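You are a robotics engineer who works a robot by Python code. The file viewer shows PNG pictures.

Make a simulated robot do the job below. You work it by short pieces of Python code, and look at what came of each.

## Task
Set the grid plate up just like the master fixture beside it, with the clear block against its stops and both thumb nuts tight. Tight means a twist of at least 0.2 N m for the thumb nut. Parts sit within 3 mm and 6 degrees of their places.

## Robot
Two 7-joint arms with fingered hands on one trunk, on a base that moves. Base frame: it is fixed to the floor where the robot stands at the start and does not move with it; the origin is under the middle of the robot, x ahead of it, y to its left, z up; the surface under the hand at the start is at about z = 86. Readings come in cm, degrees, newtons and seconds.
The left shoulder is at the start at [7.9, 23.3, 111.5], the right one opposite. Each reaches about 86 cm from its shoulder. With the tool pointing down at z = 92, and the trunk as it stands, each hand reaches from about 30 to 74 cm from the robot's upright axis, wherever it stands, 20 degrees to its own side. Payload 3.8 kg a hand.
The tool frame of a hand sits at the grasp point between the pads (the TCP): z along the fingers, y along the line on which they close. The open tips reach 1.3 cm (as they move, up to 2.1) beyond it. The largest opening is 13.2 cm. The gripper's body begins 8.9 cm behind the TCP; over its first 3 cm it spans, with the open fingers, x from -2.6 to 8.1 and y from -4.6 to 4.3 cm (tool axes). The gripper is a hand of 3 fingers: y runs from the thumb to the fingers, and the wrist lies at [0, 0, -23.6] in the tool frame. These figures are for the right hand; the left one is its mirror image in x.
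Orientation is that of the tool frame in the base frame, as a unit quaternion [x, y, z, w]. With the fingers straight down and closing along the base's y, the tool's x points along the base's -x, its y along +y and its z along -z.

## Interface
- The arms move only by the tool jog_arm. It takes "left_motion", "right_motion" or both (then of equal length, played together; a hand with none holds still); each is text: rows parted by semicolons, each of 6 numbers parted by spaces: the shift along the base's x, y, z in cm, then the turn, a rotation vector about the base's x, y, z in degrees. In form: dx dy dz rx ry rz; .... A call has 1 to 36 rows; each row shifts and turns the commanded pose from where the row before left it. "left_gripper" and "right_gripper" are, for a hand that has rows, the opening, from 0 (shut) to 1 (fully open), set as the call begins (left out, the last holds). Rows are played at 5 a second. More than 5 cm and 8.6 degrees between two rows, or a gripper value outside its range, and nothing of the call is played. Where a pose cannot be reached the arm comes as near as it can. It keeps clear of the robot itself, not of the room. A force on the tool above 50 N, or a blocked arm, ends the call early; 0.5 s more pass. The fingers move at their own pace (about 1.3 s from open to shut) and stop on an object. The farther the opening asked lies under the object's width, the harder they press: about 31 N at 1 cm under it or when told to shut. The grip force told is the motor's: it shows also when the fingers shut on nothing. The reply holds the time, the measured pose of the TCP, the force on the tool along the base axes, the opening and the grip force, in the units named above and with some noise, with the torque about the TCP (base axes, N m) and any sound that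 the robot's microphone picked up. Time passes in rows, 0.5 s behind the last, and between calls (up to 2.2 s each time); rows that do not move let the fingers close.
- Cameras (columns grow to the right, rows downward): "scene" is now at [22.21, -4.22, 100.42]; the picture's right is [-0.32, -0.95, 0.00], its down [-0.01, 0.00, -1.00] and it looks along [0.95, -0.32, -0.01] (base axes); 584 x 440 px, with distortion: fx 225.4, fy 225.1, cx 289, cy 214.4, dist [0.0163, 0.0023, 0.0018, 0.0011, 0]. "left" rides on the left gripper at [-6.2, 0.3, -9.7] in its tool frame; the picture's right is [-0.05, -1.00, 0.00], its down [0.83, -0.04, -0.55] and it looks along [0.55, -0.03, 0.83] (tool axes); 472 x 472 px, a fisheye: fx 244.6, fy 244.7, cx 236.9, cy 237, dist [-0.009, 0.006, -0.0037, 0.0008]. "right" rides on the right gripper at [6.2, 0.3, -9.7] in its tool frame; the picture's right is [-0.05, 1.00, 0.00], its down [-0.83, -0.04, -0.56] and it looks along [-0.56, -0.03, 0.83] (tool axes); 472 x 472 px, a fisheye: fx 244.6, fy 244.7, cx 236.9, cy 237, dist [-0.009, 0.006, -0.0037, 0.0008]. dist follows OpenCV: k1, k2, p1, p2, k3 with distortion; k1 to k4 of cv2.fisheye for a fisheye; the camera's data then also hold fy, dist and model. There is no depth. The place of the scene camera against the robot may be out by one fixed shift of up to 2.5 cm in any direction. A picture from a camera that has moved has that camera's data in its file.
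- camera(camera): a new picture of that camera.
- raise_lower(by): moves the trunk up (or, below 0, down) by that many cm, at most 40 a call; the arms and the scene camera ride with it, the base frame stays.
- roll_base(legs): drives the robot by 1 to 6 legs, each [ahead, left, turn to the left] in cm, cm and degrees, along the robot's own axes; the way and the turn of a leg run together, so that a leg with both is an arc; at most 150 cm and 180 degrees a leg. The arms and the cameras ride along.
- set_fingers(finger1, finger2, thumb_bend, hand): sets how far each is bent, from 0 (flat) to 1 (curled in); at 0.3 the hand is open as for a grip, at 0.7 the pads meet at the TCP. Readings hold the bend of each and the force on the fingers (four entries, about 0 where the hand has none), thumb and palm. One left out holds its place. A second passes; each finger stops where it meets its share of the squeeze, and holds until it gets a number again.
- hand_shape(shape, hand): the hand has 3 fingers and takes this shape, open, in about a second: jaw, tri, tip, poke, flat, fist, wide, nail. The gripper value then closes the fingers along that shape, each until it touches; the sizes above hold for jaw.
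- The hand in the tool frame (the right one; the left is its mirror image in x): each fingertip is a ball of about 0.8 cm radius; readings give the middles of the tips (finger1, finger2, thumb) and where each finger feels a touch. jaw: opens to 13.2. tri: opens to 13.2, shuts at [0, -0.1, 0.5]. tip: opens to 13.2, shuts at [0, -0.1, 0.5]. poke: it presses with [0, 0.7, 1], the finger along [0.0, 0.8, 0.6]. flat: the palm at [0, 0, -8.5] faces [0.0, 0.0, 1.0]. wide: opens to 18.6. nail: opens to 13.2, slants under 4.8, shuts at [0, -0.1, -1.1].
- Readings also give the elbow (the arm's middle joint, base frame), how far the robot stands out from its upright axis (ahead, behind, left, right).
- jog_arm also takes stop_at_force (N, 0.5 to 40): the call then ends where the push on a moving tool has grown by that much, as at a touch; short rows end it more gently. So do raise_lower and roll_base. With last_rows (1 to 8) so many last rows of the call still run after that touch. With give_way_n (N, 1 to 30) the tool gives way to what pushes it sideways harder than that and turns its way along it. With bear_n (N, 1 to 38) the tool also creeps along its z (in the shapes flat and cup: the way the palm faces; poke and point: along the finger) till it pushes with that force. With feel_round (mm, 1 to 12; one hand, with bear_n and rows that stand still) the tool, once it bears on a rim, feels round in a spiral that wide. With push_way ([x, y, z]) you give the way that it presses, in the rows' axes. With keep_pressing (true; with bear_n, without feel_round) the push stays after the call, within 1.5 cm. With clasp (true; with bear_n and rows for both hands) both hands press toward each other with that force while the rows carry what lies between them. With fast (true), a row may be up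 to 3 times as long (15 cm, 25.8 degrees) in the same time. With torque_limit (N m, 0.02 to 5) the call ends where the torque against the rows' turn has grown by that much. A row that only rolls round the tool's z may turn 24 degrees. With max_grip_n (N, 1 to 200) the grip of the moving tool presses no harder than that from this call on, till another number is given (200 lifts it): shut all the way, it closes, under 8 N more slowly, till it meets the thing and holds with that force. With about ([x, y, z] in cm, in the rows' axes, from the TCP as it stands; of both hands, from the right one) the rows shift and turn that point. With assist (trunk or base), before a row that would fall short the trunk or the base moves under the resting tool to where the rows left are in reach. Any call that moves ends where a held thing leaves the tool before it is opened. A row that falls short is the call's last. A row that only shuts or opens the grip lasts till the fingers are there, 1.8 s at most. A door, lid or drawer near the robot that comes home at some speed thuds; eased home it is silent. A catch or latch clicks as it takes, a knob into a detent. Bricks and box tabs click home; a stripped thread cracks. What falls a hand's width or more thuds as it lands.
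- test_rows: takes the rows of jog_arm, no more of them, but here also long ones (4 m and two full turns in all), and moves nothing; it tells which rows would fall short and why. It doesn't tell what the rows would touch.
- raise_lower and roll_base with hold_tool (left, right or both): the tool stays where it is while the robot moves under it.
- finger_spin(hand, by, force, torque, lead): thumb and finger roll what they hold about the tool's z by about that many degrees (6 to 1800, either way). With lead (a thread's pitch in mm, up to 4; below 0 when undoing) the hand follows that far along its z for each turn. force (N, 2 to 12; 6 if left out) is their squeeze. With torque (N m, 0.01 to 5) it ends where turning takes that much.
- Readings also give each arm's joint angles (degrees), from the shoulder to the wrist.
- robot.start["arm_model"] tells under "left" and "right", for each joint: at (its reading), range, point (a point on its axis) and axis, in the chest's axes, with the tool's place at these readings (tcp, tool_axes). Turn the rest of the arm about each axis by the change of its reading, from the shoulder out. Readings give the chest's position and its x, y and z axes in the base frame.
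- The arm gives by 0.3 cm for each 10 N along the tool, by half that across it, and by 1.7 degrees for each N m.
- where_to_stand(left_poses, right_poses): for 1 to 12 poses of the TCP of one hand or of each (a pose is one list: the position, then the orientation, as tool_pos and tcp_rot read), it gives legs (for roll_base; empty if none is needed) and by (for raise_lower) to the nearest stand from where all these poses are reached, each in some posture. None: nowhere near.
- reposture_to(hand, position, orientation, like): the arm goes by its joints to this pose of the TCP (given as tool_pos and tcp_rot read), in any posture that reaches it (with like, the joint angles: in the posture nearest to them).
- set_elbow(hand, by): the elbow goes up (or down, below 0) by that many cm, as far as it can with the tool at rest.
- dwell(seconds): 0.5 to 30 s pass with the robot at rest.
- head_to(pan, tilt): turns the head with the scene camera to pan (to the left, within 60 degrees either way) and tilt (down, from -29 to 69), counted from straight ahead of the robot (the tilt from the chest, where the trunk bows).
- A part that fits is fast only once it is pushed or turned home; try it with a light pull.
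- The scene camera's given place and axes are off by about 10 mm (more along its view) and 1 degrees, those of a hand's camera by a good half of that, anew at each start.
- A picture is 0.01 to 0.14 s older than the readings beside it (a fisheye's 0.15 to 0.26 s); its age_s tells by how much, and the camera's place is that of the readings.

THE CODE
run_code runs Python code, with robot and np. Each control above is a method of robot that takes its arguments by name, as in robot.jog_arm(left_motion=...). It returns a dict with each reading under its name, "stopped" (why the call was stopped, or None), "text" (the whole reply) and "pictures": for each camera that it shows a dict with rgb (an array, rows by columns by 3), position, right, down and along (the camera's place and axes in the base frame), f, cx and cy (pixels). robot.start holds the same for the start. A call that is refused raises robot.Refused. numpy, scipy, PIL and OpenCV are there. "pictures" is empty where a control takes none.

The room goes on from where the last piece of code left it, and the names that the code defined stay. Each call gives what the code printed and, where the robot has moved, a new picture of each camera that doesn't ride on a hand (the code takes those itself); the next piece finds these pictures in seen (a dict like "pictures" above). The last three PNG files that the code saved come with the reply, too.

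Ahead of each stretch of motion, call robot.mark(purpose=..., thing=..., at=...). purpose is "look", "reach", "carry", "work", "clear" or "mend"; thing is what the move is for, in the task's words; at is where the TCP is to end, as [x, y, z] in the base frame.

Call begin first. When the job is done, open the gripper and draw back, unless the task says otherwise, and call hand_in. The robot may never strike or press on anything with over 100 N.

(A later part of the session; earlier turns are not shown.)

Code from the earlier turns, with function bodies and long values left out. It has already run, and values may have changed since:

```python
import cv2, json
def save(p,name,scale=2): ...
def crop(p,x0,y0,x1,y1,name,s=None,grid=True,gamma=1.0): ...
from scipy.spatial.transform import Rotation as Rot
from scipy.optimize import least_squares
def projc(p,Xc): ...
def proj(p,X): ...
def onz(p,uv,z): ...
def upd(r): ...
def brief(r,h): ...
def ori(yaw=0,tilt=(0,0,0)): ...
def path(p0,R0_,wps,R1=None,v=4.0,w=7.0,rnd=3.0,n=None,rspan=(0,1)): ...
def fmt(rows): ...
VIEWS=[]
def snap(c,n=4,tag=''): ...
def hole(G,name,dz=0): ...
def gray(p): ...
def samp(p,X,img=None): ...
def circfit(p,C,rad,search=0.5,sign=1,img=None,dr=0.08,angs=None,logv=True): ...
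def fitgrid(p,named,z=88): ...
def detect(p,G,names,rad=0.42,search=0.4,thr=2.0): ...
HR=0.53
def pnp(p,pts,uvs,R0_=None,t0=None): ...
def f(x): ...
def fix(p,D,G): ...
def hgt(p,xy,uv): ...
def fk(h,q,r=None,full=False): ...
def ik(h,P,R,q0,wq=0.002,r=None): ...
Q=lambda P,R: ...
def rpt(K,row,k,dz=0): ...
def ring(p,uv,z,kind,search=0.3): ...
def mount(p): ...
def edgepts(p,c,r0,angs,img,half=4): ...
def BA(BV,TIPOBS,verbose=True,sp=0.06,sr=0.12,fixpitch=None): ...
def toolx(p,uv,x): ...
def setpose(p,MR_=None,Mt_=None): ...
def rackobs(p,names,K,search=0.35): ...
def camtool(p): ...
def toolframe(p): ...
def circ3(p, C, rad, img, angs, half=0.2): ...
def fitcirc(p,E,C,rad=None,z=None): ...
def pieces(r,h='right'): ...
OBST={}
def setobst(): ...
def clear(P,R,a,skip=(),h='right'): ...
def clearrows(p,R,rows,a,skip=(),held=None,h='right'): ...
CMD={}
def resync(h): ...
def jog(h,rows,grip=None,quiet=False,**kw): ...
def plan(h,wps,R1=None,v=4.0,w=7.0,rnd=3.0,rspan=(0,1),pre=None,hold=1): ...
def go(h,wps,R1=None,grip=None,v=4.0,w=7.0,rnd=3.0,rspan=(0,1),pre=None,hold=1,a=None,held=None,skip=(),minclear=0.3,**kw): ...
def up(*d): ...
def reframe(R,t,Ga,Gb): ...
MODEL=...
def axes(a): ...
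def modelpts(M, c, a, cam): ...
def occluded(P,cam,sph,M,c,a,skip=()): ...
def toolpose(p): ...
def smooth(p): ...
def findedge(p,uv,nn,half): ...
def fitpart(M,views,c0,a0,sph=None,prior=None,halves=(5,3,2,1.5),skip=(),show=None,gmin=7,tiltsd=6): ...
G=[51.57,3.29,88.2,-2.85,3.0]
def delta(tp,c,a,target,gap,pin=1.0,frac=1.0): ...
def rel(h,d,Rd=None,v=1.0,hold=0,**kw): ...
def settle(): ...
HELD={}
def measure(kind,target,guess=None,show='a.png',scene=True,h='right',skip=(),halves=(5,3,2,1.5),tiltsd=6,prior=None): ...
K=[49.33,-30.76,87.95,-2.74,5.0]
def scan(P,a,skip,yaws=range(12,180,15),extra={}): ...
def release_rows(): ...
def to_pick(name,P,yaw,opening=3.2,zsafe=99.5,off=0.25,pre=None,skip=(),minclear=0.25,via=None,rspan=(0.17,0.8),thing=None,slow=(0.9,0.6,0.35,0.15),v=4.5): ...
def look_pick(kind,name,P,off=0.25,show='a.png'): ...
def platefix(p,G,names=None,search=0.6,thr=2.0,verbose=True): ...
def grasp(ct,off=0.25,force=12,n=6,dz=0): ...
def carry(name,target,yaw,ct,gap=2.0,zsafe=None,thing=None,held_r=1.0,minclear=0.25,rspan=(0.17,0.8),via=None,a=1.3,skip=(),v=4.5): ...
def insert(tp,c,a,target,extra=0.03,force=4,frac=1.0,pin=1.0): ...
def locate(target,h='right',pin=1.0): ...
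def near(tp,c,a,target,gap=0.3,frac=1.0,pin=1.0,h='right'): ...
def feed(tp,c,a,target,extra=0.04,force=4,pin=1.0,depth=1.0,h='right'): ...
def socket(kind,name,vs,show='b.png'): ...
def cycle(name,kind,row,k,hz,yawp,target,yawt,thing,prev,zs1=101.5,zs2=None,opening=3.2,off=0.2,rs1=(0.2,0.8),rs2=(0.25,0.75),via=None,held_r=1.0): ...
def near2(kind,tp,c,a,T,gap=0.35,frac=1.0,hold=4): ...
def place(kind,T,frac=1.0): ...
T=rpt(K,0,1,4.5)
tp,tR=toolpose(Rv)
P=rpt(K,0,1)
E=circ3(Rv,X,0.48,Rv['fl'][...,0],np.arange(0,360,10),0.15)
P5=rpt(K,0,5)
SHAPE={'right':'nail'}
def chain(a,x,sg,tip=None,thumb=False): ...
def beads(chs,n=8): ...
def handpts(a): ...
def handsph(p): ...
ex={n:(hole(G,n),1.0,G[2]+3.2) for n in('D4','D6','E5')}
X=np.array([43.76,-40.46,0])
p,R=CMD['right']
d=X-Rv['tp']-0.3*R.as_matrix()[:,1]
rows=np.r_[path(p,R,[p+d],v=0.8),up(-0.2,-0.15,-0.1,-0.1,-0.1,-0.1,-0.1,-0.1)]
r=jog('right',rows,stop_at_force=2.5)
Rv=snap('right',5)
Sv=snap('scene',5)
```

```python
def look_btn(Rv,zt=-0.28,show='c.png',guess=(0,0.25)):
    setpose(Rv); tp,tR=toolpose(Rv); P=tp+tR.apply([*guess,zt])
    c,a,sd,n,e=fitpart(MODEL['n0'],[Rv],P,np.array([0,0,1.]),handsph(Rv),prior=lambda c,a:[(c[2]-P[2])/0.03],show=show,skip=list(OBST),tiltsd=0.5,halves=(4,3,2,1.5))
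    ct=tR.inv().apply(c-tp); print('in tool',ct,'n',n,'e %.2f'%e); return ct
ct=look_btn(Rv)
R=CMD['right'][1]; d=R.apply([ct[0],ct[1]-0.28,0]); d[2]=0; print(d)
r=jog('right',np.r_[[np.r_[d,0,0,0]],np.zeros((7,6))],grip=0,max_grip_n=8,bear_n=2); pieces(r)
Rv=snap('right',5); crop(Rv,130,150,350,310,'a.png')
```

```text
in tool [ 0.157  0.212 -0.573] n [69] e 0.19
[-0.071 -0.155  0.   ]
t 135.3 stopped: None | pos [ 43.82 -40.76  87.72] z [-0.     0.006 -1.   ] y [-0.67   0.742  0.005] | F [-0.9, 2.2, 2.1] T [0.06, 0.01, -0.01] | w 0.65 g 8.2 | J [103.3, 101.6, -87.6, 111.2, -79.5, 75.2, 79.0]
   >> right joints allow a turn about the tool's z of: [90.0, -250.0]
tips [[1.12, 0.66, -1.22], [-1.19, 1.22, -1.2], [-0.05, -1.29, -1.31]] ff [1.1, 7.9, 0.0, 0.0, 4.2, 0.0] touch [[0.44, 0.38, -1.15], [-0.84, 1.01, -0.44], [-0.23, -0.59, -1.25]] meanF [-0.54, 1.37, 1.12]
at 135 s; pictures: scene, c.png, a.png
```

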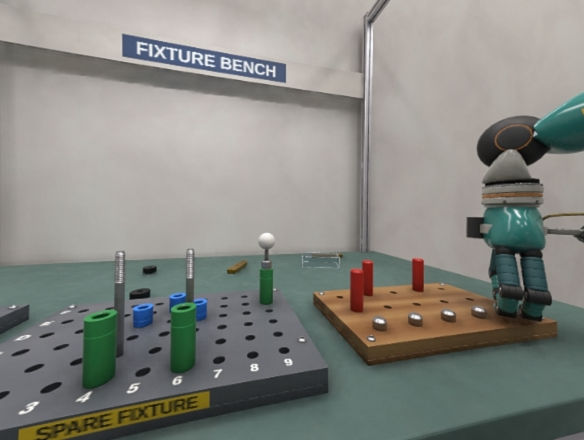

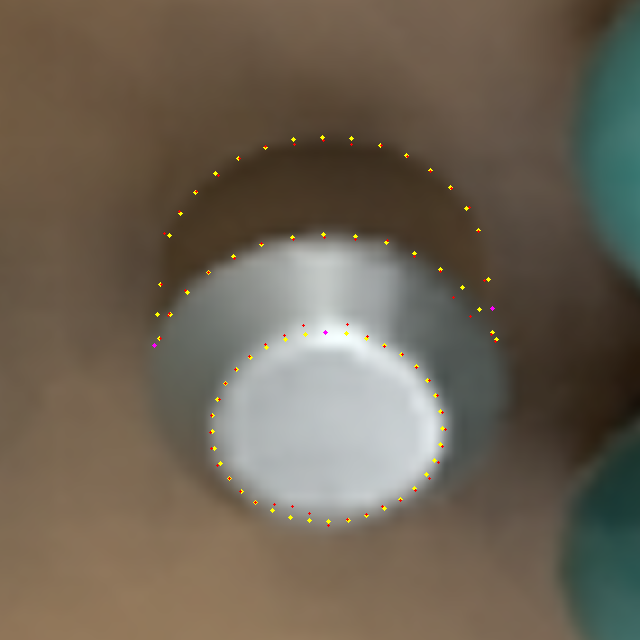

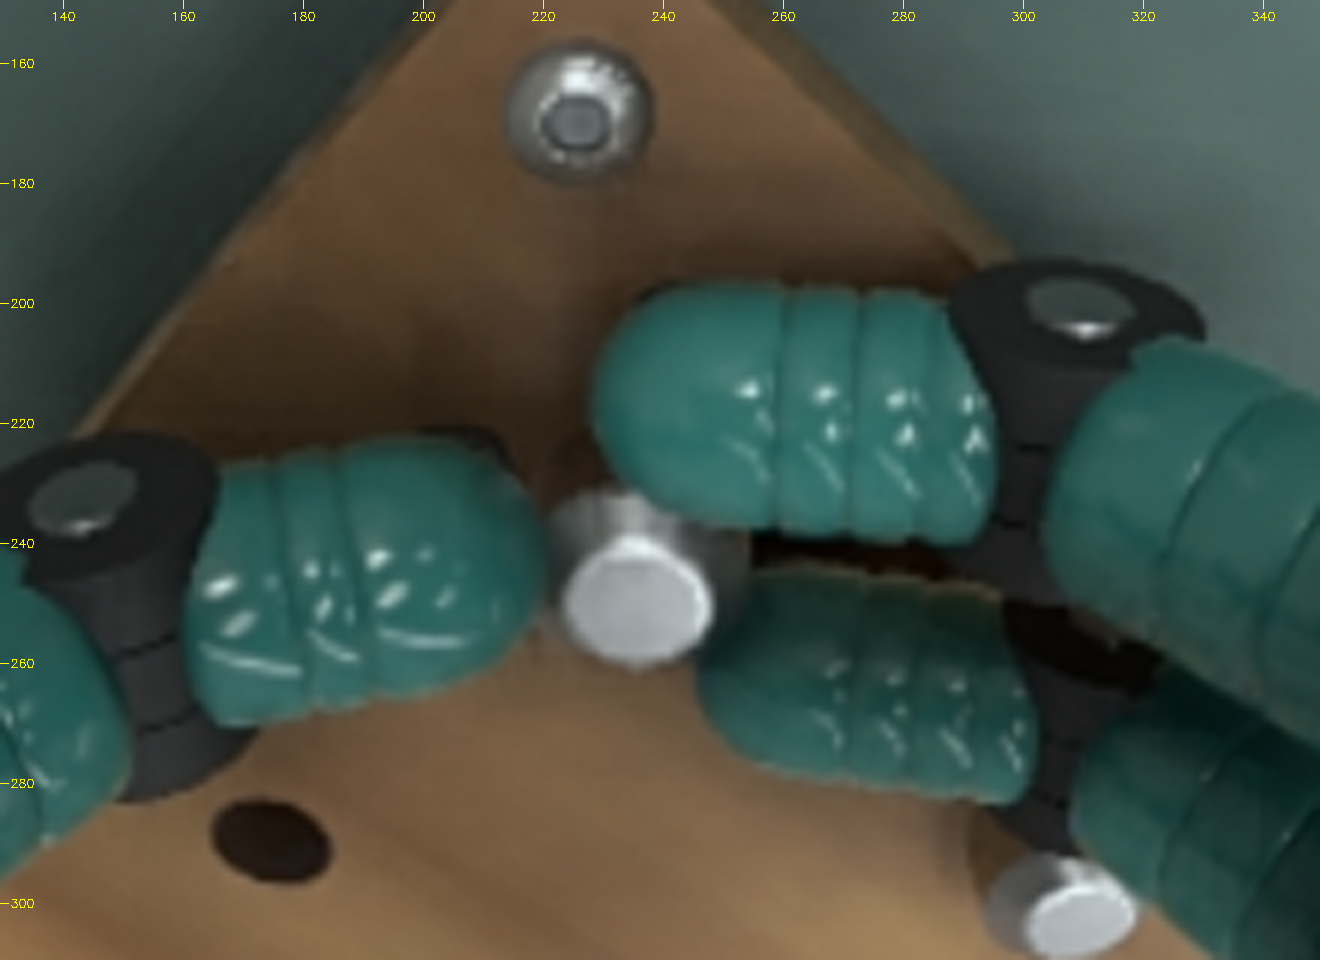

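```python
robot.mark(purpose="mend", thing="rest button", at=[43.95,-40.65,87.8])
d=R.apply([-0.18,0.03,0]); d[2]=0.06
r=jog('right',np.r_[[np.r_[d/2,0,0,0]]*2,np.zeros((4,6))]); pieces(r)
Rv=snap('right',5); crop(Rv,130,150,350,310,'a.png')
```

```text
t 136.6 stopped: None | pos [ 43.85 -40.71  87.71] z [-0.002  0.006 -1.   ] y [-0.67   0.742  0.006] | F [-2.6, 0.6, 3.7] T [0.03, 0.0, 0.03] | w 0.59 g 8.0 | J [103.3, 101.5, -87.6, 111.1, -79.5, 75.2, 79.2]
   >> right joints allow a turn about the tool's z of: [90.0, -250.0]
tips [[1.18, 0.56, -1.14], [-1.19, 1.22, -1.2], [-0.04, -1.21, -1.24]] ff [2.4, 8.3, 0.0, 0.0, 5.0, 0.1] touch [[0.48, 0.37, -1.22], [-0.89, 0.95, -0.51], [-0.25, -0.6, -1.26]] meanF [-2.62, 0.56, 2.41]
at 137 s; pictures: scene, a.png
```

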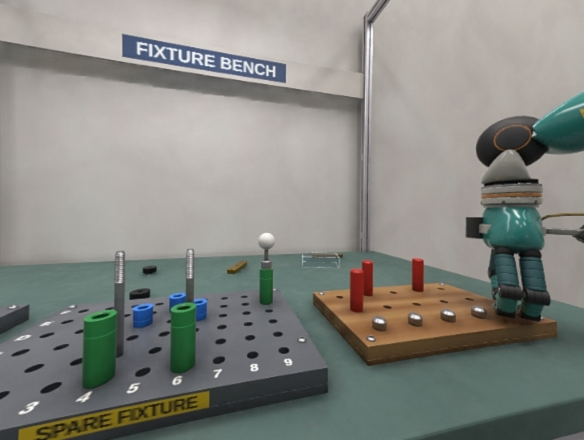

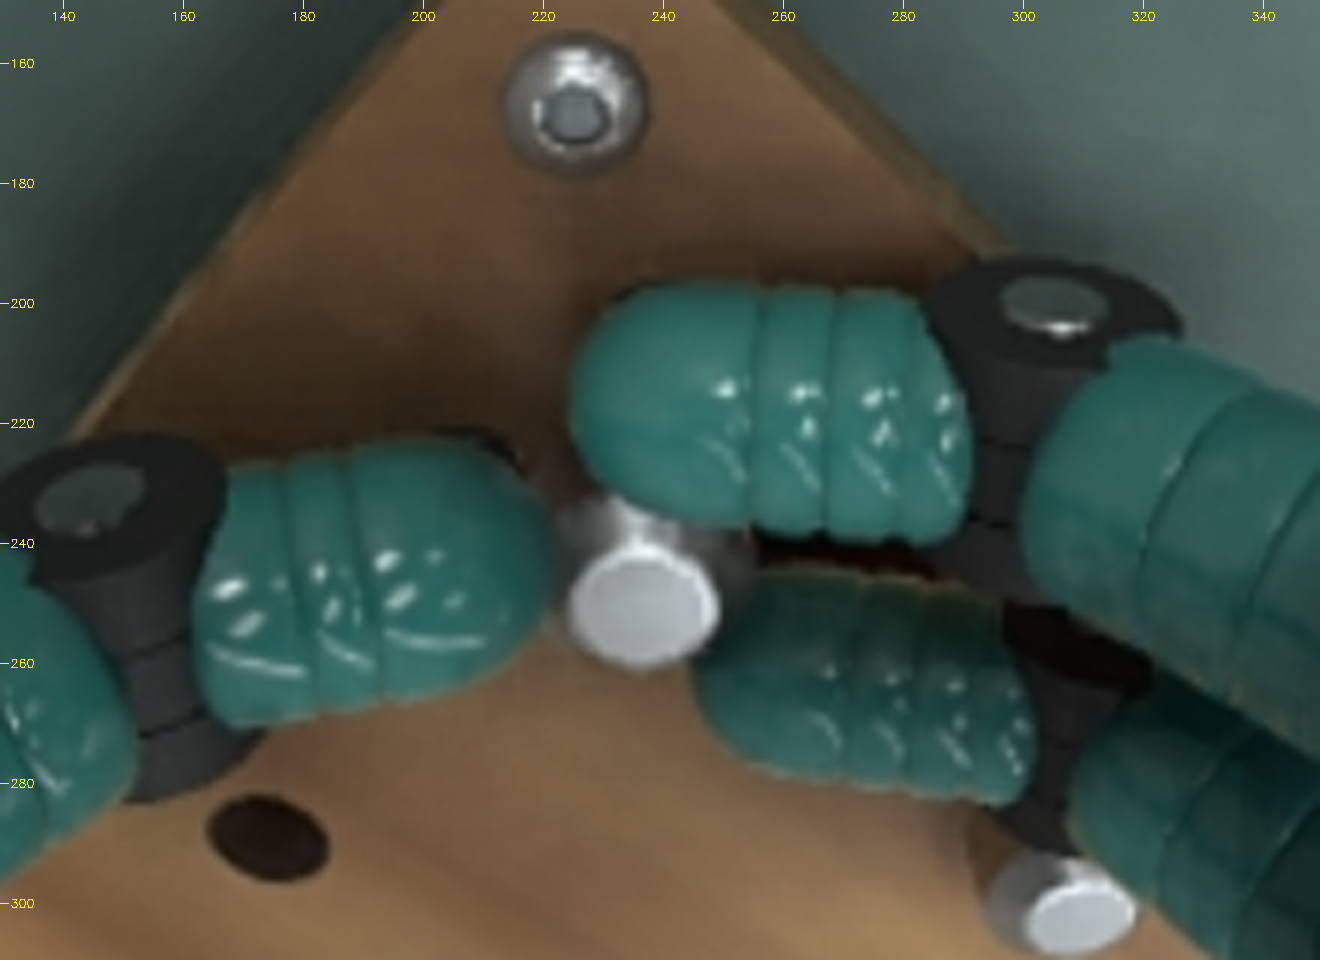

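```python
r=jog('right',np.r_[up(0.08,0.07),np.zeros((3,6))],grip=2.3/13.2); pieces(r)
Rv=snap('right',5); crop(Rv,130,150,350,310,'a.png')
def rackfix(p,names,search=0.4,verbose=True):
    setpose(p)
    for sr in(search,0.2):
        X=[];U=[]
        for n in names:
            P=rpt(K,*n); uv=proj(p,P)[0]
            if not(10<uv[0]<462 and 10<uv[1]<462): continue
            b,sc,lo=circfit(p,P,HR,sr)
            if lo>2.5: X.append(P); U.append(proj(p,b)[0])
        X=np.array(X);U=np.array(U); R_,t_=p['Rc'],p['tc']
        f=lambda x: np.r_[((projc(p,(X-(t_+x[3:]))@(R_@Rot.from_rotvec(x[:3],degrees=True).as_matrix()))-U)/0.2).ravel(),x[:3]/0.15,x[3:]/0.3]
        s=least_squares(f,np.zeros(6),loss='soft_l1'); p['Rc']=R_@Rot.from_rotvec(s.x[:3],degrees=True).as_matrix(); p['tc']=t_+s.x[3:]
    if verbose: print('rack holes',len(X),'rms',np.sqrt(np.mean(s.fun[:-6]**2))*0.2,'tool',toolpose(p)[0],'read',p['tp'])
EMPTY=[(1,1),(1,2),(1,3),(1,4),(2,1),(2,3),(2,5)]
q=toolframe(Rv)
E=circ3(q,onz(q,[(237,245)],-1.3)[0],0.49,Rv['fl'][...,0],np.arange(0,360,10),0.2)
for z in(-1.2,-1.3,-1.4,-1.5): print(z,fitcirc(q,E,[0,0.2],z=z))
v=[v for v in VIEWS if v['cam']=='right'][-5]; rackfix(v,EMPTY); tp,tR=toolpose(v)
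E=circ3(v,onz(v,[(234,193.5)],K[2]+1.2)[0],0.49,v['fl'][...,0],np.arange(0,360,10),0.15); print(fitcirc(v,E,rpt(K,0,1),z=K[2]+1.2),rpt(K,0,1))
```

```text
t 138.6 stopped: None | pos [ 43.96 -40.77  87.85] z [-0.002  0.006 -1.   ] y [-0.67   0.742  0.006] | F [-0.1, -0.9, 0.6] T [-0.01, -0.02, 0.01] | w 2.32 g 0.0 | J [103.3, 101.4, -87.5, 111.0, -79.5, 75.3, 79.1]
   >> right joints allow a turn about the tool's z of: [90.0, -250.0]
tips [[1.22, 2.02, -1.1], [-1.22, 1.93, -1.13], [-0.03, -2.08, -1.22]] ff [0.1, 0.0, 0.1, 0.0, 0.1, 0.0] touch None meanF [-0.11, 0.0, 0.18]
-1.2 (array([-0.326,  0.299,  0.506]), np.float64(0.016818274062338878))
-1.3 (array([-0.252,  0.3  ,  0.5  ]), np.float64(0.016609512129564713))
-1.4 (array([-0.178,  0.301,  0.494]), np.float64(0.01640077874514262))
-1.5 (array([-0.104,  0.303,  0.488]), np.float64(0.016192080710753315))
rack holes 5 rms 0.039561463873824976 tool [ 43.943 -40.419  92.494] read [ 43.85 -40.42  92.52]
(array([ 43.842, -40.474,   0.482]), np.float64(0.0105081979739097)) [ 43.858 -40.51   87.95 ]
at 139 s; pictures: scene, a.png
```

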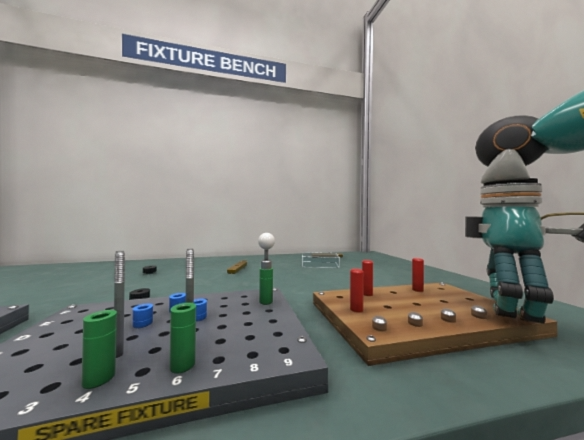

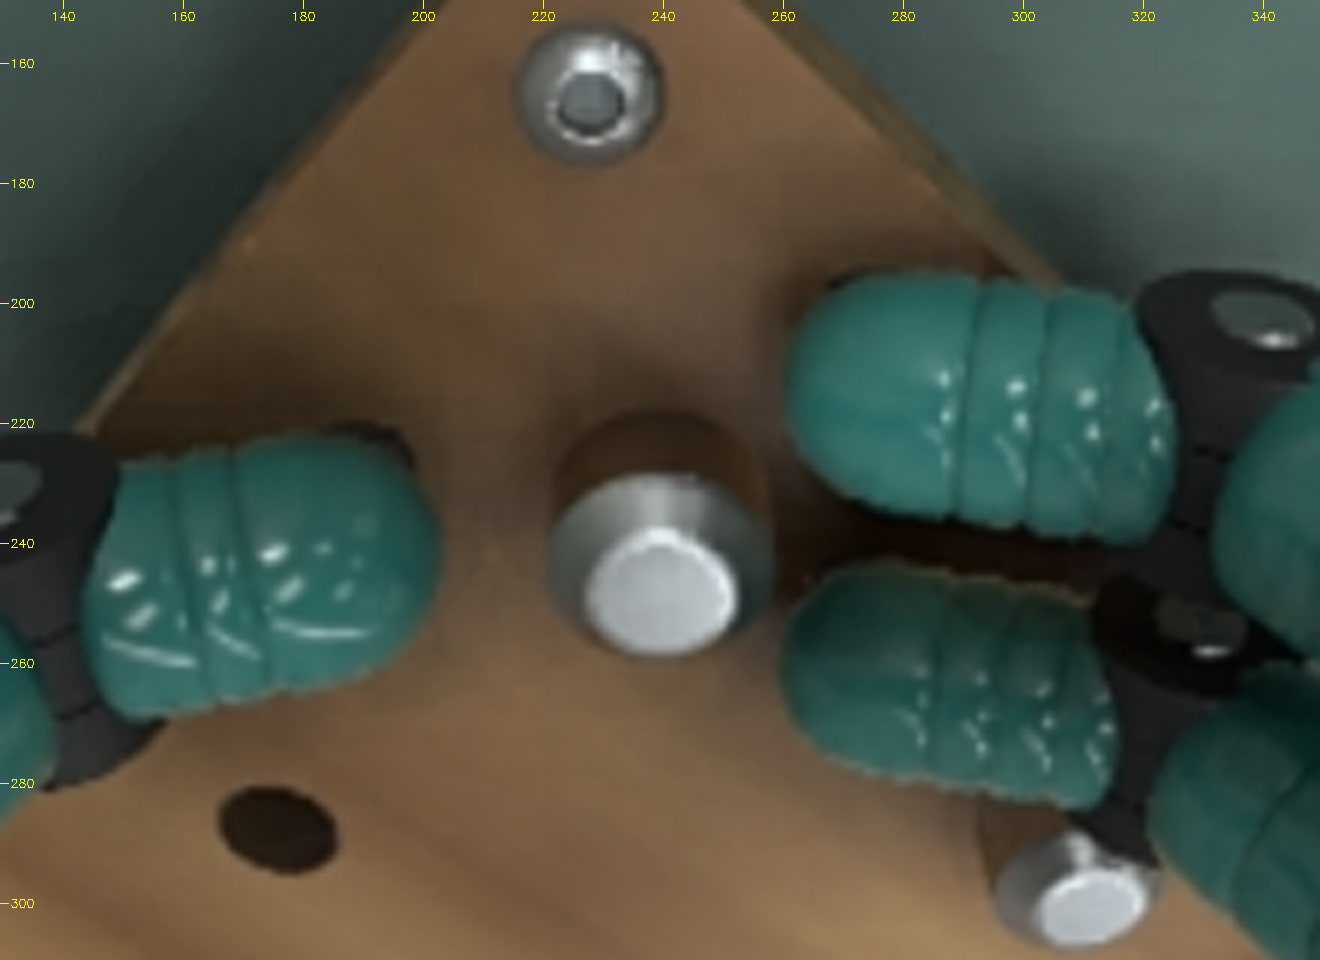

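```python
def btn_in_tool(Rv,k,verbose=True):
    rackfix(Rv,EMPTY,verbose=verbose); tp,tR=toolpose(Rv); P=rpt(K,0,k,1.2); X=P
    for half in(0.25,0.12):
        E=circ3(Rv,X,0.485,Rv['fl'][...,0],np.arange(0,360,10),half); x,e=fitcirc(Rv,E,X,z=P[2]); X=np.array([x[0],x[1],P[2]])
    ct=tR.inv().apply(X-[0,0,1.2]-tp); print('button in tool',ct,'radius %.3f'%x[2],'off nominal',X-P,'px',proj(Rv,X)[0]); return ct
ct=btn_in_tool(Rv,1)
d=R.apply([-0.17,0.0,0]); d[2]=0.08
r=jog('right',np.r_[[np.r_[d/2,0,0,0]]*2,np.zeros((3,6))]); pieces(r)
Rv=snap('right',5); ct=btn_in_tool(Rv,1)
```

```text
rack holes 7 rms 0.09102746029844644 tool [ 43.987 -40.811  87.73 ] read [ 43.96 -40.77  87.85]
button in tool [-0.197  0.307 -0.219] radius 0.497 off nominal [0.07  0.057 0.   ] px [239.707 248.927]
t 139.7 stopped: None | pos [ 44.12 -40.63  87.89] z [-0.002  0.006 -1.   ] y [-0.67   0.742  0.006] | F [-0.3, 0.1, -0.7] T [-0.02, 0.01, 0.01] | w 2.3 g 0.0 | J [103.5, 101.1, -87.3, 110.7, -79.4, 75.7, 79.2]
   >> right joints allow a turn about the tool's z of: [90.0, -250.0]
tips [[1.22, 2.02, -1.1], [-1.22, 1.93, -1.13], [0.01, -2.01, -1.25]] ff [0.0, 0.0, 0.0, 0.1, 0.1, 0.0] touch None meanF [-0.06, 0.23, 0.0]
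rack holes 7 rms 0.04324158599479945 tool [ 44.158 -40.691  87.893] read [ 44.12 -40.63  87.89]
button in tool [ 0.037  0.365 -0.055] radius 0.488 off nominal [0.028 0.064 0.   ] px [240.947 241.795]
at 140 s; pictures: scene
```

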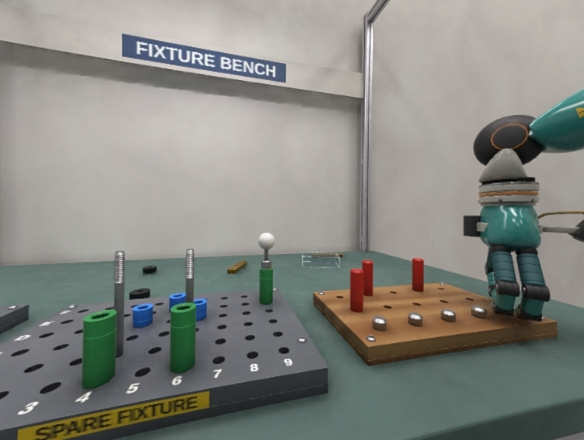

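```python
robot.mark(purpose="reach", thing="rest button", at=[44.1,-40.63,87.8])
r=jog('right',np.r_[up(-0.09),np.zeros((6,6))],grip=0,max_grip_n=8); pieces(r)
Rv=snap('right',5); crop(Rv,130,150,350,310,'a.png')
```

```text
t 142.1 stopped: None | pos [ 44.13 -40.64  87.82] z [-0.002  0.006 -1.   ] y [-0.67   0.742  0.006] | F [-3.0, 1.2, -0.6] T [0.0, -0.02, -0.01] | w 0.74 g 7.8 | J [103.5, 101.1, -87.3, 110.8, -79.4, 75.6, 79.3]
   >> right joints allow a turn about the tool's z of: [90.0, -250.0]
tips [[1.25, 1.22, -1.13], [-1.19, 0.99, -1.05], [-0.07, -1.33, -1.3]] ff [5.7, 3.4, 0.0, 0.0, 4.4, 0.0] touch [[0.72, 0.73, -0.51], [-0.61, 0.6, -0.86], [0.09, -0.58, -0.98]] meanF [-2.57, 0.72, 0.01]
at 142 s; pictures: scene, a.png
```

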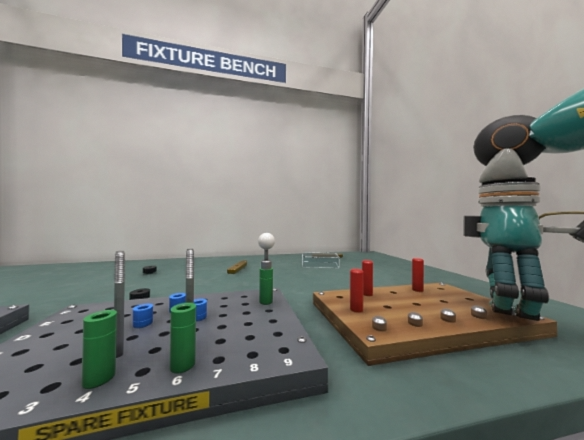

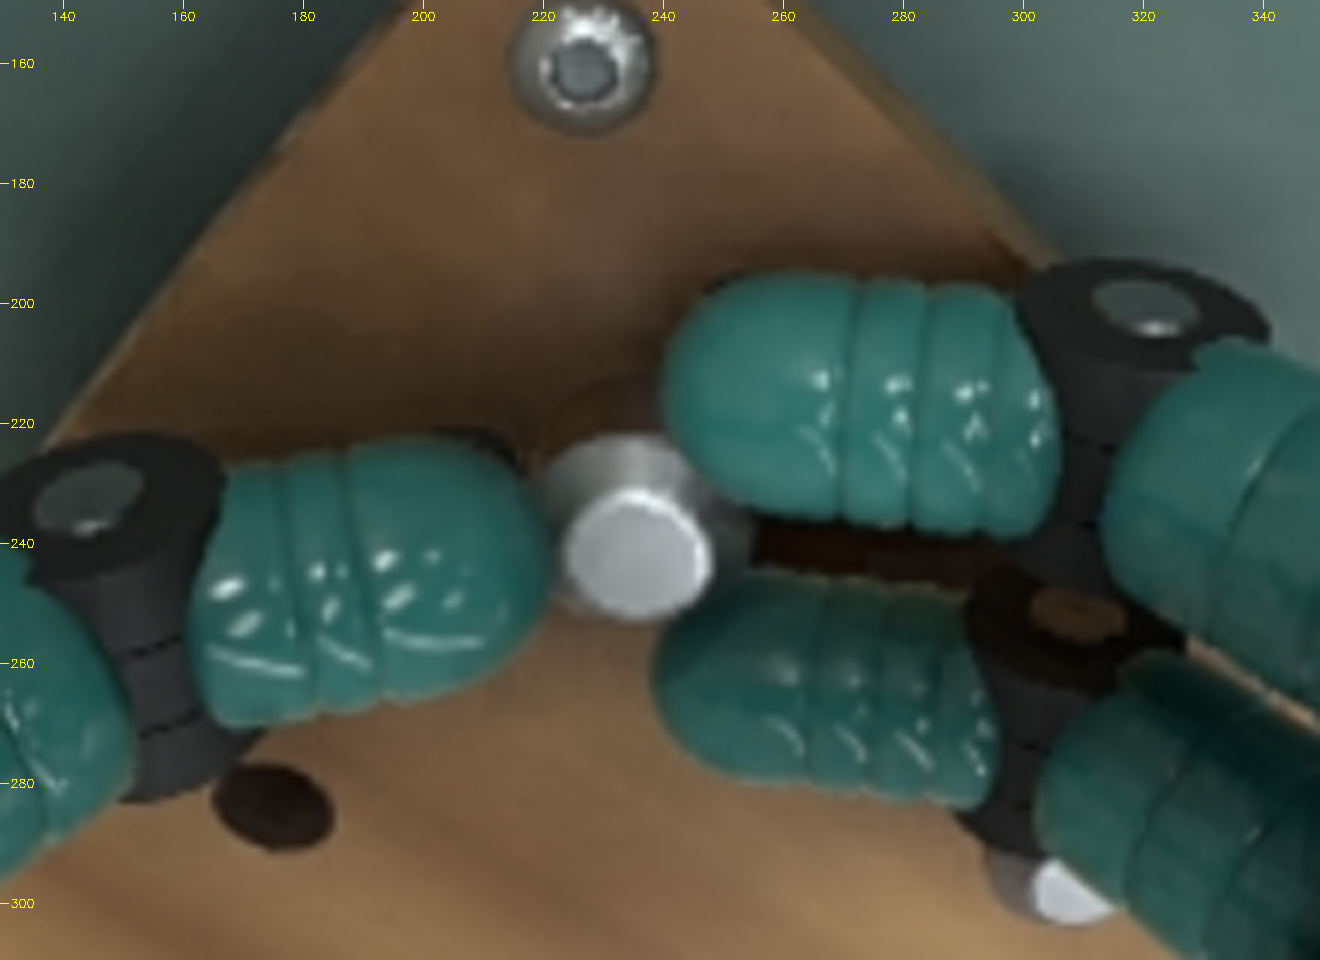

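```python
def carry2(name,target,yaw,ct,gap=2.0,zsafe=100.5,thing=None,rspan=(0.2,0.8),pre=None,a=1.2,skip=(),hold=4,minclear=0.25):
    R=ori(yaw); p0,R0_=CMD['right']; T=np.array(target)+[0,0,gap+1.0]-R.apply(ct)
    pre=np.array(up(0.25,0.4,0.6,0.8) if pre is None else pre,float); p1=p0+pre[:,:3].sum(0)
    rows=np.r_[pre,path(p1,R0_,[(p1[0],p1[1],zsafe-3),(p1[0]*0.6+T[0]*0.4,max(p1[1]+3,-17),zsafe),(T[0],T[1],zsafe),T],R,4.5,7.5,3.0,rspan=rspan),np.zeros((hold,6))]
    OBST.pop(name,None)
    c=clearrows(p0,R0_,rows[3:],a,skip,[((0,0.2,ct[2]+0.5),0.55)]) if False else clearrows(p0,R0_,rows,a,skip,[((0,0.2,ct[2]+0.5),0.55)])
    print('rows',len(rows),'clear',c,robot.test_rows(right_motion=fmt(rows[:36]))['text'].split('\n')[0])
    if c[0]<minclear or len(rows)>36: print('NOT MOVED'); return None
    robot.mark(purpose="carry", thing=thing or name, at=list(map(float,T)))
    r=jog('right',rows); pieces(r); return r
MODEL['n0']=dict(seg=[(0.76,0,0.87)],circ=[(0.485,1.2,'top'),(0.76,0.87,'bot'),(0.76,0,'bot')])
MODEL['n']=dict(seg=[(0.48,-1,0),(0.76,0,0.87)],circ=MODEL['n0']['circ']+[(0.48,-1,'bot')],H=1.2)
MODEL['nn']=dict(seg=[(0.48,-0.85,0),(0.76,0,0.87)],circ=MODEL['n0']['circ'])
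HELD['t']=(np.array([0.05,0.17,-0.13]),np.array([0,0,-1.]))
r=carry2('n1',hole(G,'E5',2),42,HELD['t'][0],thing='rest button onto the blue standoff at E5',pre=[[-0.1,0.03,0.1,0,0,0]]+up(0.3,0.5,0.7),zsafe=101)
if r:
    tp,c,a=measure('n',hole(G,'E5',2),halves=(4,3,2,1.5)); crop(HELD['v'][0],130,150,350,310,'b.png')
```

```text
rows 24 clear (0.74, 'n2', 0) every row is in reach
t 147.0 stopped: None | pos [56.07  2.9  92.94] z [-0.002  0.006 -1.   ] y [-0.67   0.742  0.006] | F [0.4, -0.3, -0.7] T [0.02, 0.02, 0.0] | w 0.55 g 5.8 | J [122.9, 30.2, -83.1, 66.8, -77.1, 87.9, 110.5]
   >> right joints allow a turn about the tool's z of: [60.0, -280.0]
tips [[1.21, 0.9, -0.88], [-1.19, 0.99, -1.05], [0.06, -1.3, -1.2]] ff [4.5, 3.8, 0.0, 0.0, 4.6, 0.0] touch [[0.68, 0.56, -0.5], [-0.71, 0.46, -0.61], [0.0, -0.73, -0.9]] meanF [0.08, -0.12, -0.35]
holes 25 tool [56.093  3.044 92.959] read-tool [-0.023 -0.144 -0.019] | in tool [-0.025  0.085  0.021] [ 0.093  0.004 -0.996] | n [48, 23] e 0.23 sd [0.028 0.007 0.018 0.019 0.005]
axis tilt deg [-3.912 -3.581] PIN TIP - target [0.058 0.12  1.742]
at 147 s; pictures: scene, a.png, b.png
```

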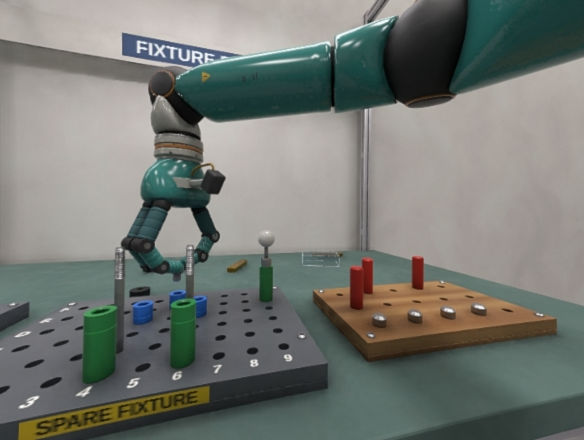

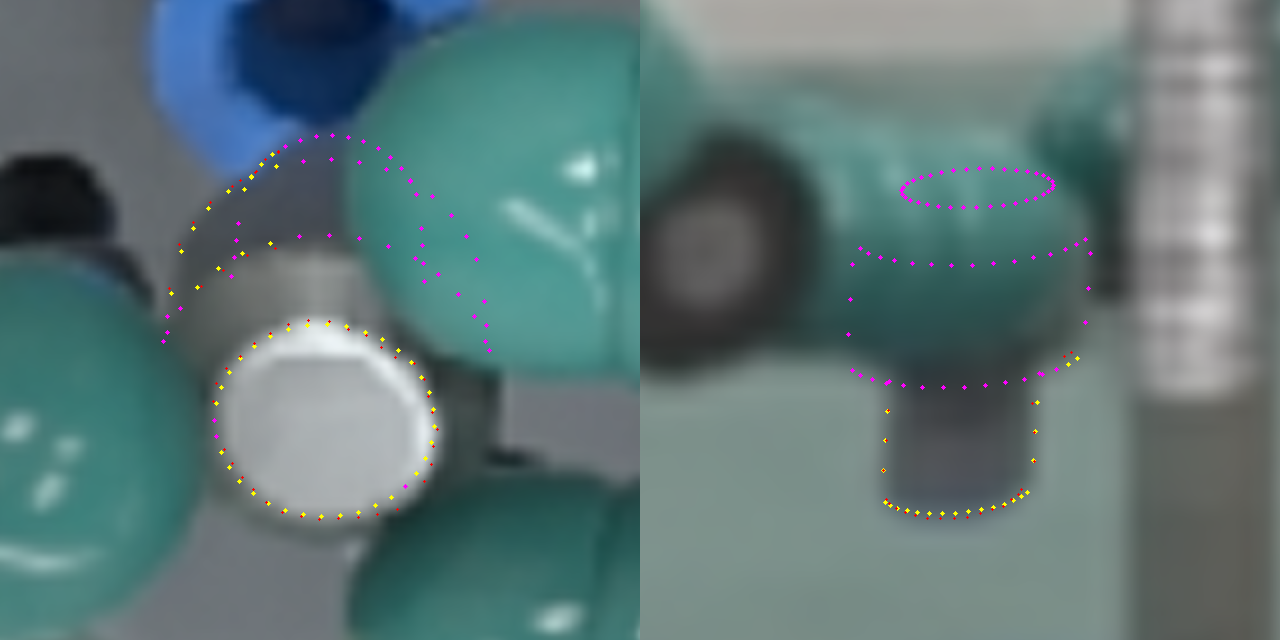

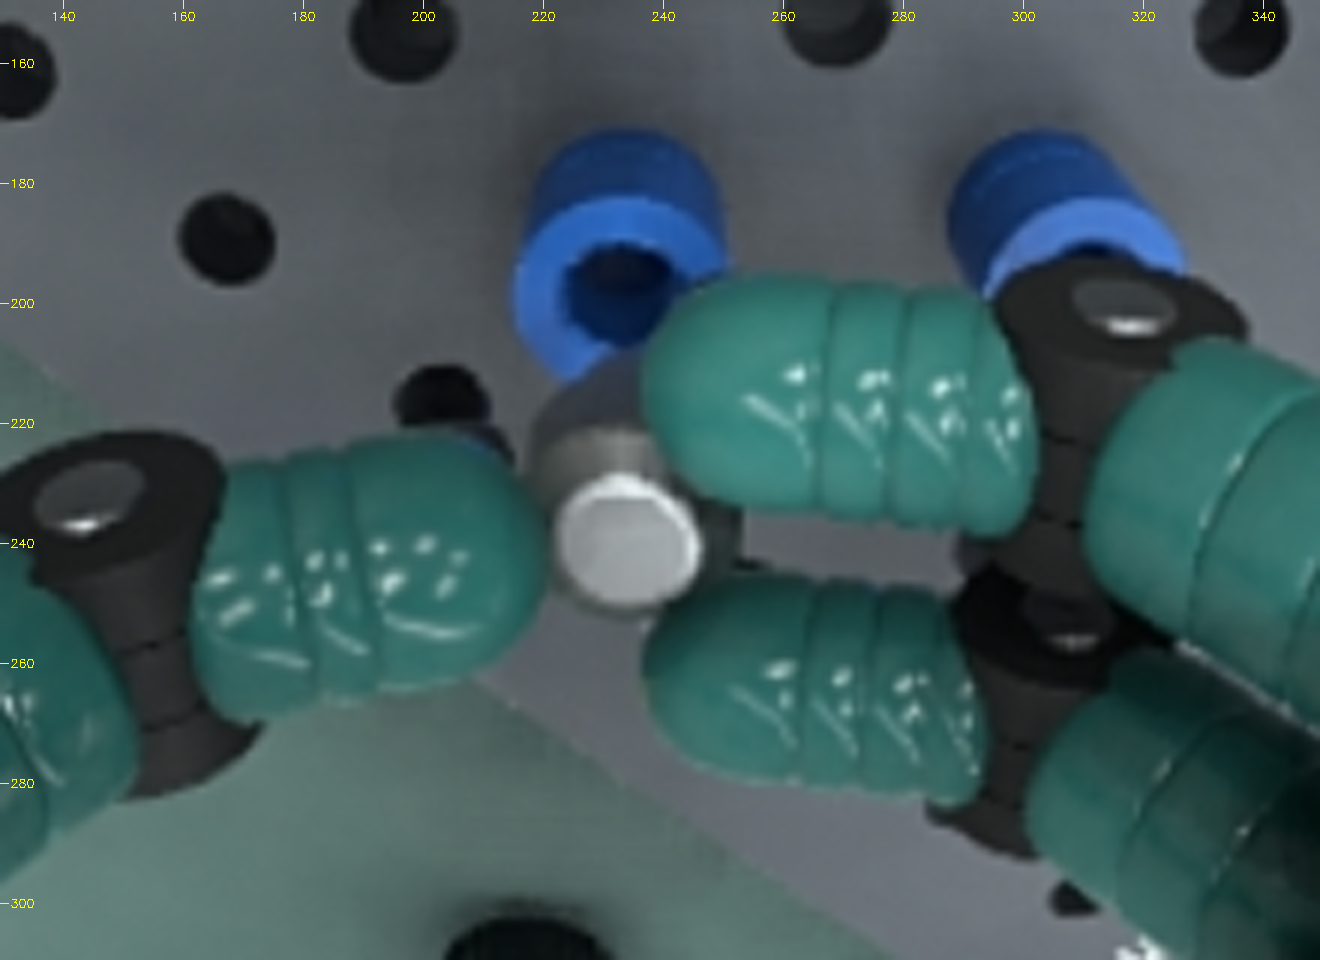

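```python
Rv,Sv=HELD['v']; tp,tR=toolpose(Rv); sph=handsph(Rv)
q=toolframe(Rv)
def discfit(Rv,guess):
    q=toolframe(Rv); uv0=proj(q,guess)[0]; img=Rv['fl']
    E=edgepts(Rv,uv0,11.8,np.arange(0,360,10),img,2.5)
    for it in range(2):
        (cx,cy),(w,h),an=cv2.fitEllipse(E.astype(np.float32)); E=edgepts(Rv,(cx,cy),(w+h)/4,np.arange(0,360,10),img,1.8)
    (cx,cy),(w,h),an=cv2.fitEllipse(E.astype(np.float32)); return (round(cx,1),round(cy,1)),round(w,2),round(h,2),round(an),'theta',round(float(np.degrees(np.arccos(w/h))),1)
print(discfit(Rv,HELD['t'][0]+1.2*HELD['t'][1]))
v=[v for v in VIEWS if v['cam']=='right'][-3]; print('upright',discfit(v,np.array([0.04,0.365,-1.25])))
M=dict(seg=MODEL['n']['seg'],circ=[(0.485,1.2,'top'),(0.76,0.87,'top'),(0.76,0,'bot'),(0.48,-1,'bot')])
def handsph2(p,shrink=0.1):
    W,Rr=handsph(p); return W,Rr-shrink
for t0 in(3,8,12):
    a0=np.array([np.sin(np.radians(t0)),0,-1]); c0=HELD['t'][0]+1.2*HELD['t'][1]-1.2*a0
    c,a,sd,n,e=fitpart(M,[Rv,Sv],tp+tR.apply(c0),tR.apply(a0),handsph2(Rv),show='a%d.png'%t0,halves=(2,1.5,1.2),tiltsd=10,gmin=4)
    print(t0,tR.inv().apply(c-tp),tR.inv().apply(a),n,'%.2f'%e,'tip',c-a-hole(G,'E5',2))
```

```text
((234.2, 239.7), 20.82, 24.43, 116, 'theta', 31.6)
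upright ((240.8, 241.4), 20.64, 24.39, 94, 'theta', 32.2)
3 [ 0.074  0.163 -0.02 ] [ 0.038 -0.053 -0.998] [62, 28] 0.25 tip [-0.146  0.118  1.782]
8 [ 0.08   0.157 -0.017] [ 0.03  -0.049 -0.998] [62, 28] 0.28 tip [-0.151  0.101  1.779]
12 [-0.004  0.104  0.009] [ 0.081 -0.004 -0.997] [60, 28] 0.28 tip [0.015 0.118 1.754]
at 147 s; pictures: a3.png, a8.png, a12.png
```

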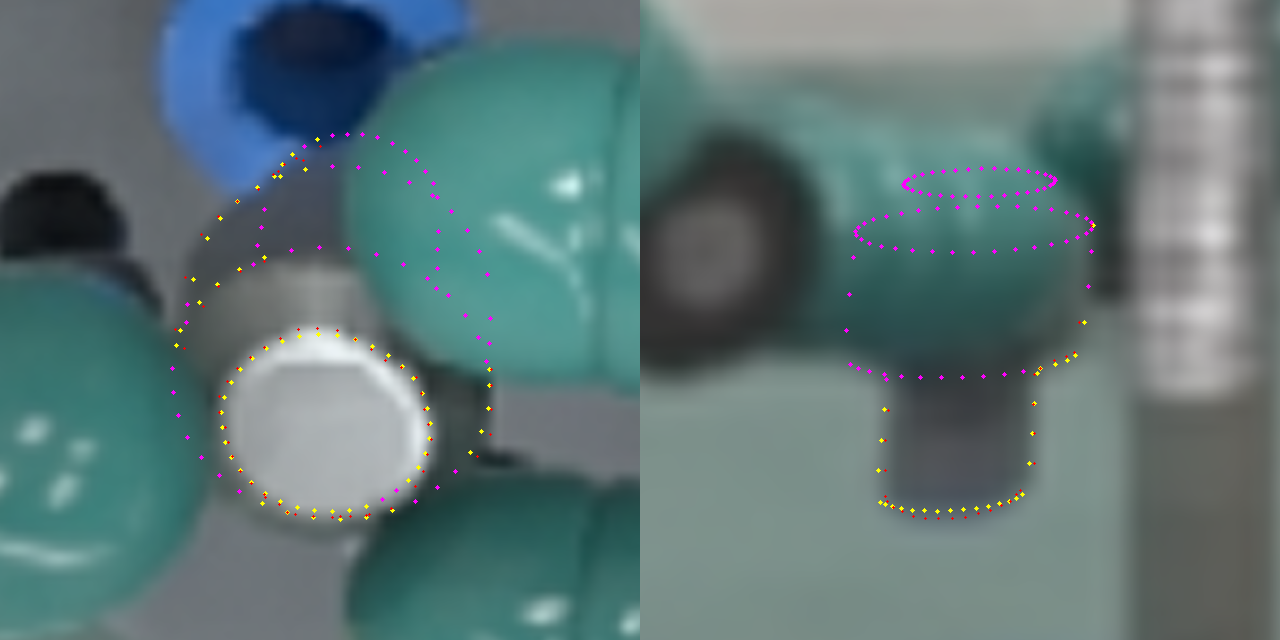

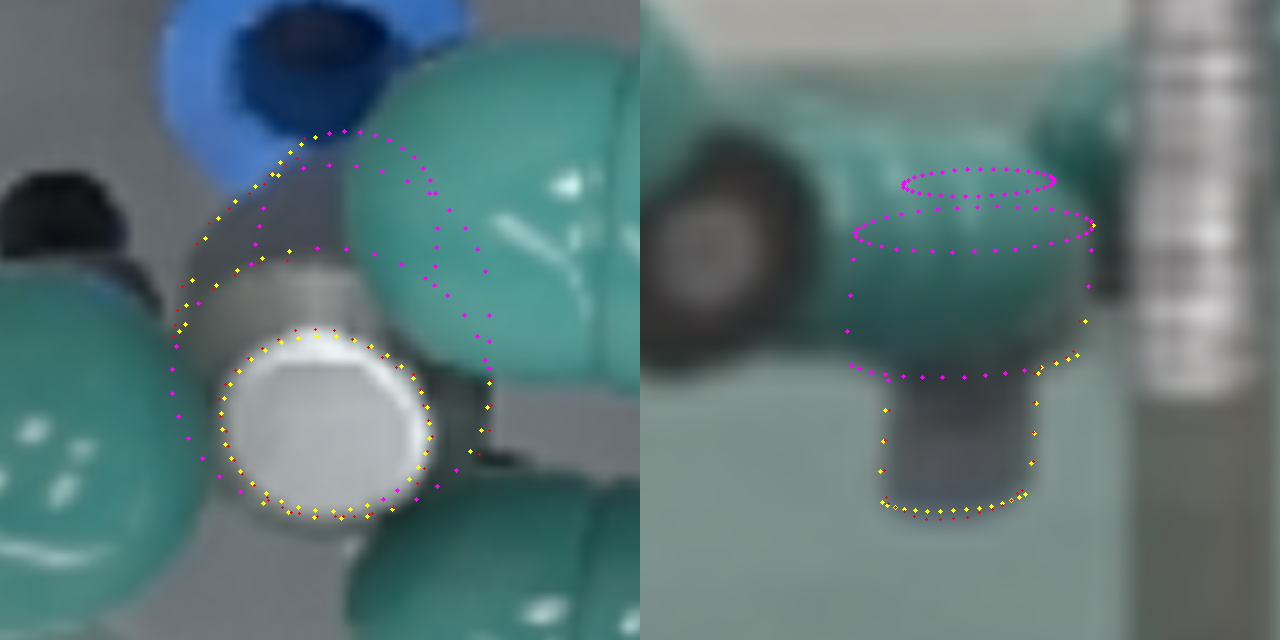

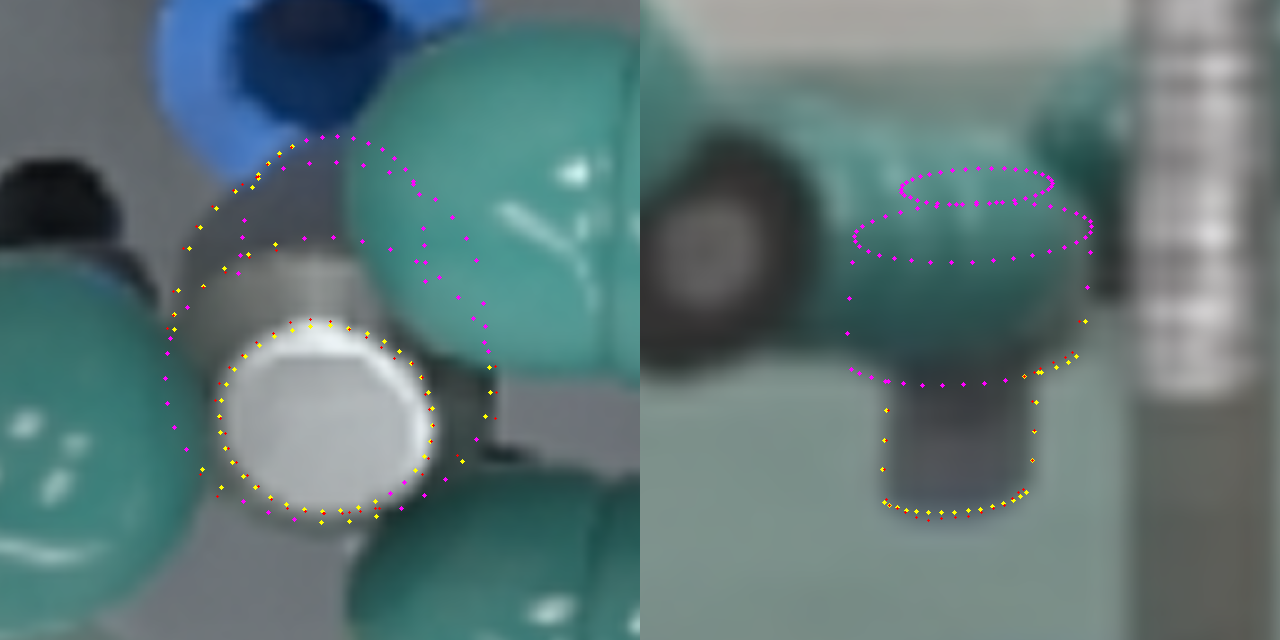

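```python
T=socket('b','E5',[Rv,Sv],show='c.png')
HELD['t']=(np.array([-0.015,0.095,0.015]),np.array([0.088,0.0,-0.996]))
c=tp+tR.apply(HELD['t'][0]); a=tR.apply(HELD['t'][1])
d,Rd=delta(tp,c,a,T,0.45); r=rel('right',d,Rd,v=0.5,hold=4,quiet=True); pieces(r)
tp,c,a=measure('n',T,halves=(2,1.5)); crop(HELD['v'][0],200,190,270,265,'b.png',gamma=0.7)
```

```text
socket E5 off nominal [-0.013 -0.039  0.011] [46, 20] e 0.09
tips [[1.21, 0.9, -0.88], [-1.19, 0.99, -1.05], [0.06, -1.3, -1.2]] ff [4.4, 3.8, 0.1, 0.0, 4.6, 0.0] touch [[0.64, 0.66, -0.49], [-0.66, 0.49, -0.61], [0.03, -0.63, -0.83]] meanF [0.56, -0.21, -0.25]
holes 27 tool [56.297  2.879 91.647] read-tool [ 0.033  0.021 -0.067] | in tool [ 0.036  0.132 -0.016] [ 0.057 -0.031 -0.998] | n [47, 13] e 0.34 sd [0.039 0.011 0.028 0.025 0.007]
axis tilt deg [ 2.305 -0.015] PIN TIP - target [ 0.092 -0.072  0.466]
at 149 s; pictures: scene, c.png, a.png, b.png
```

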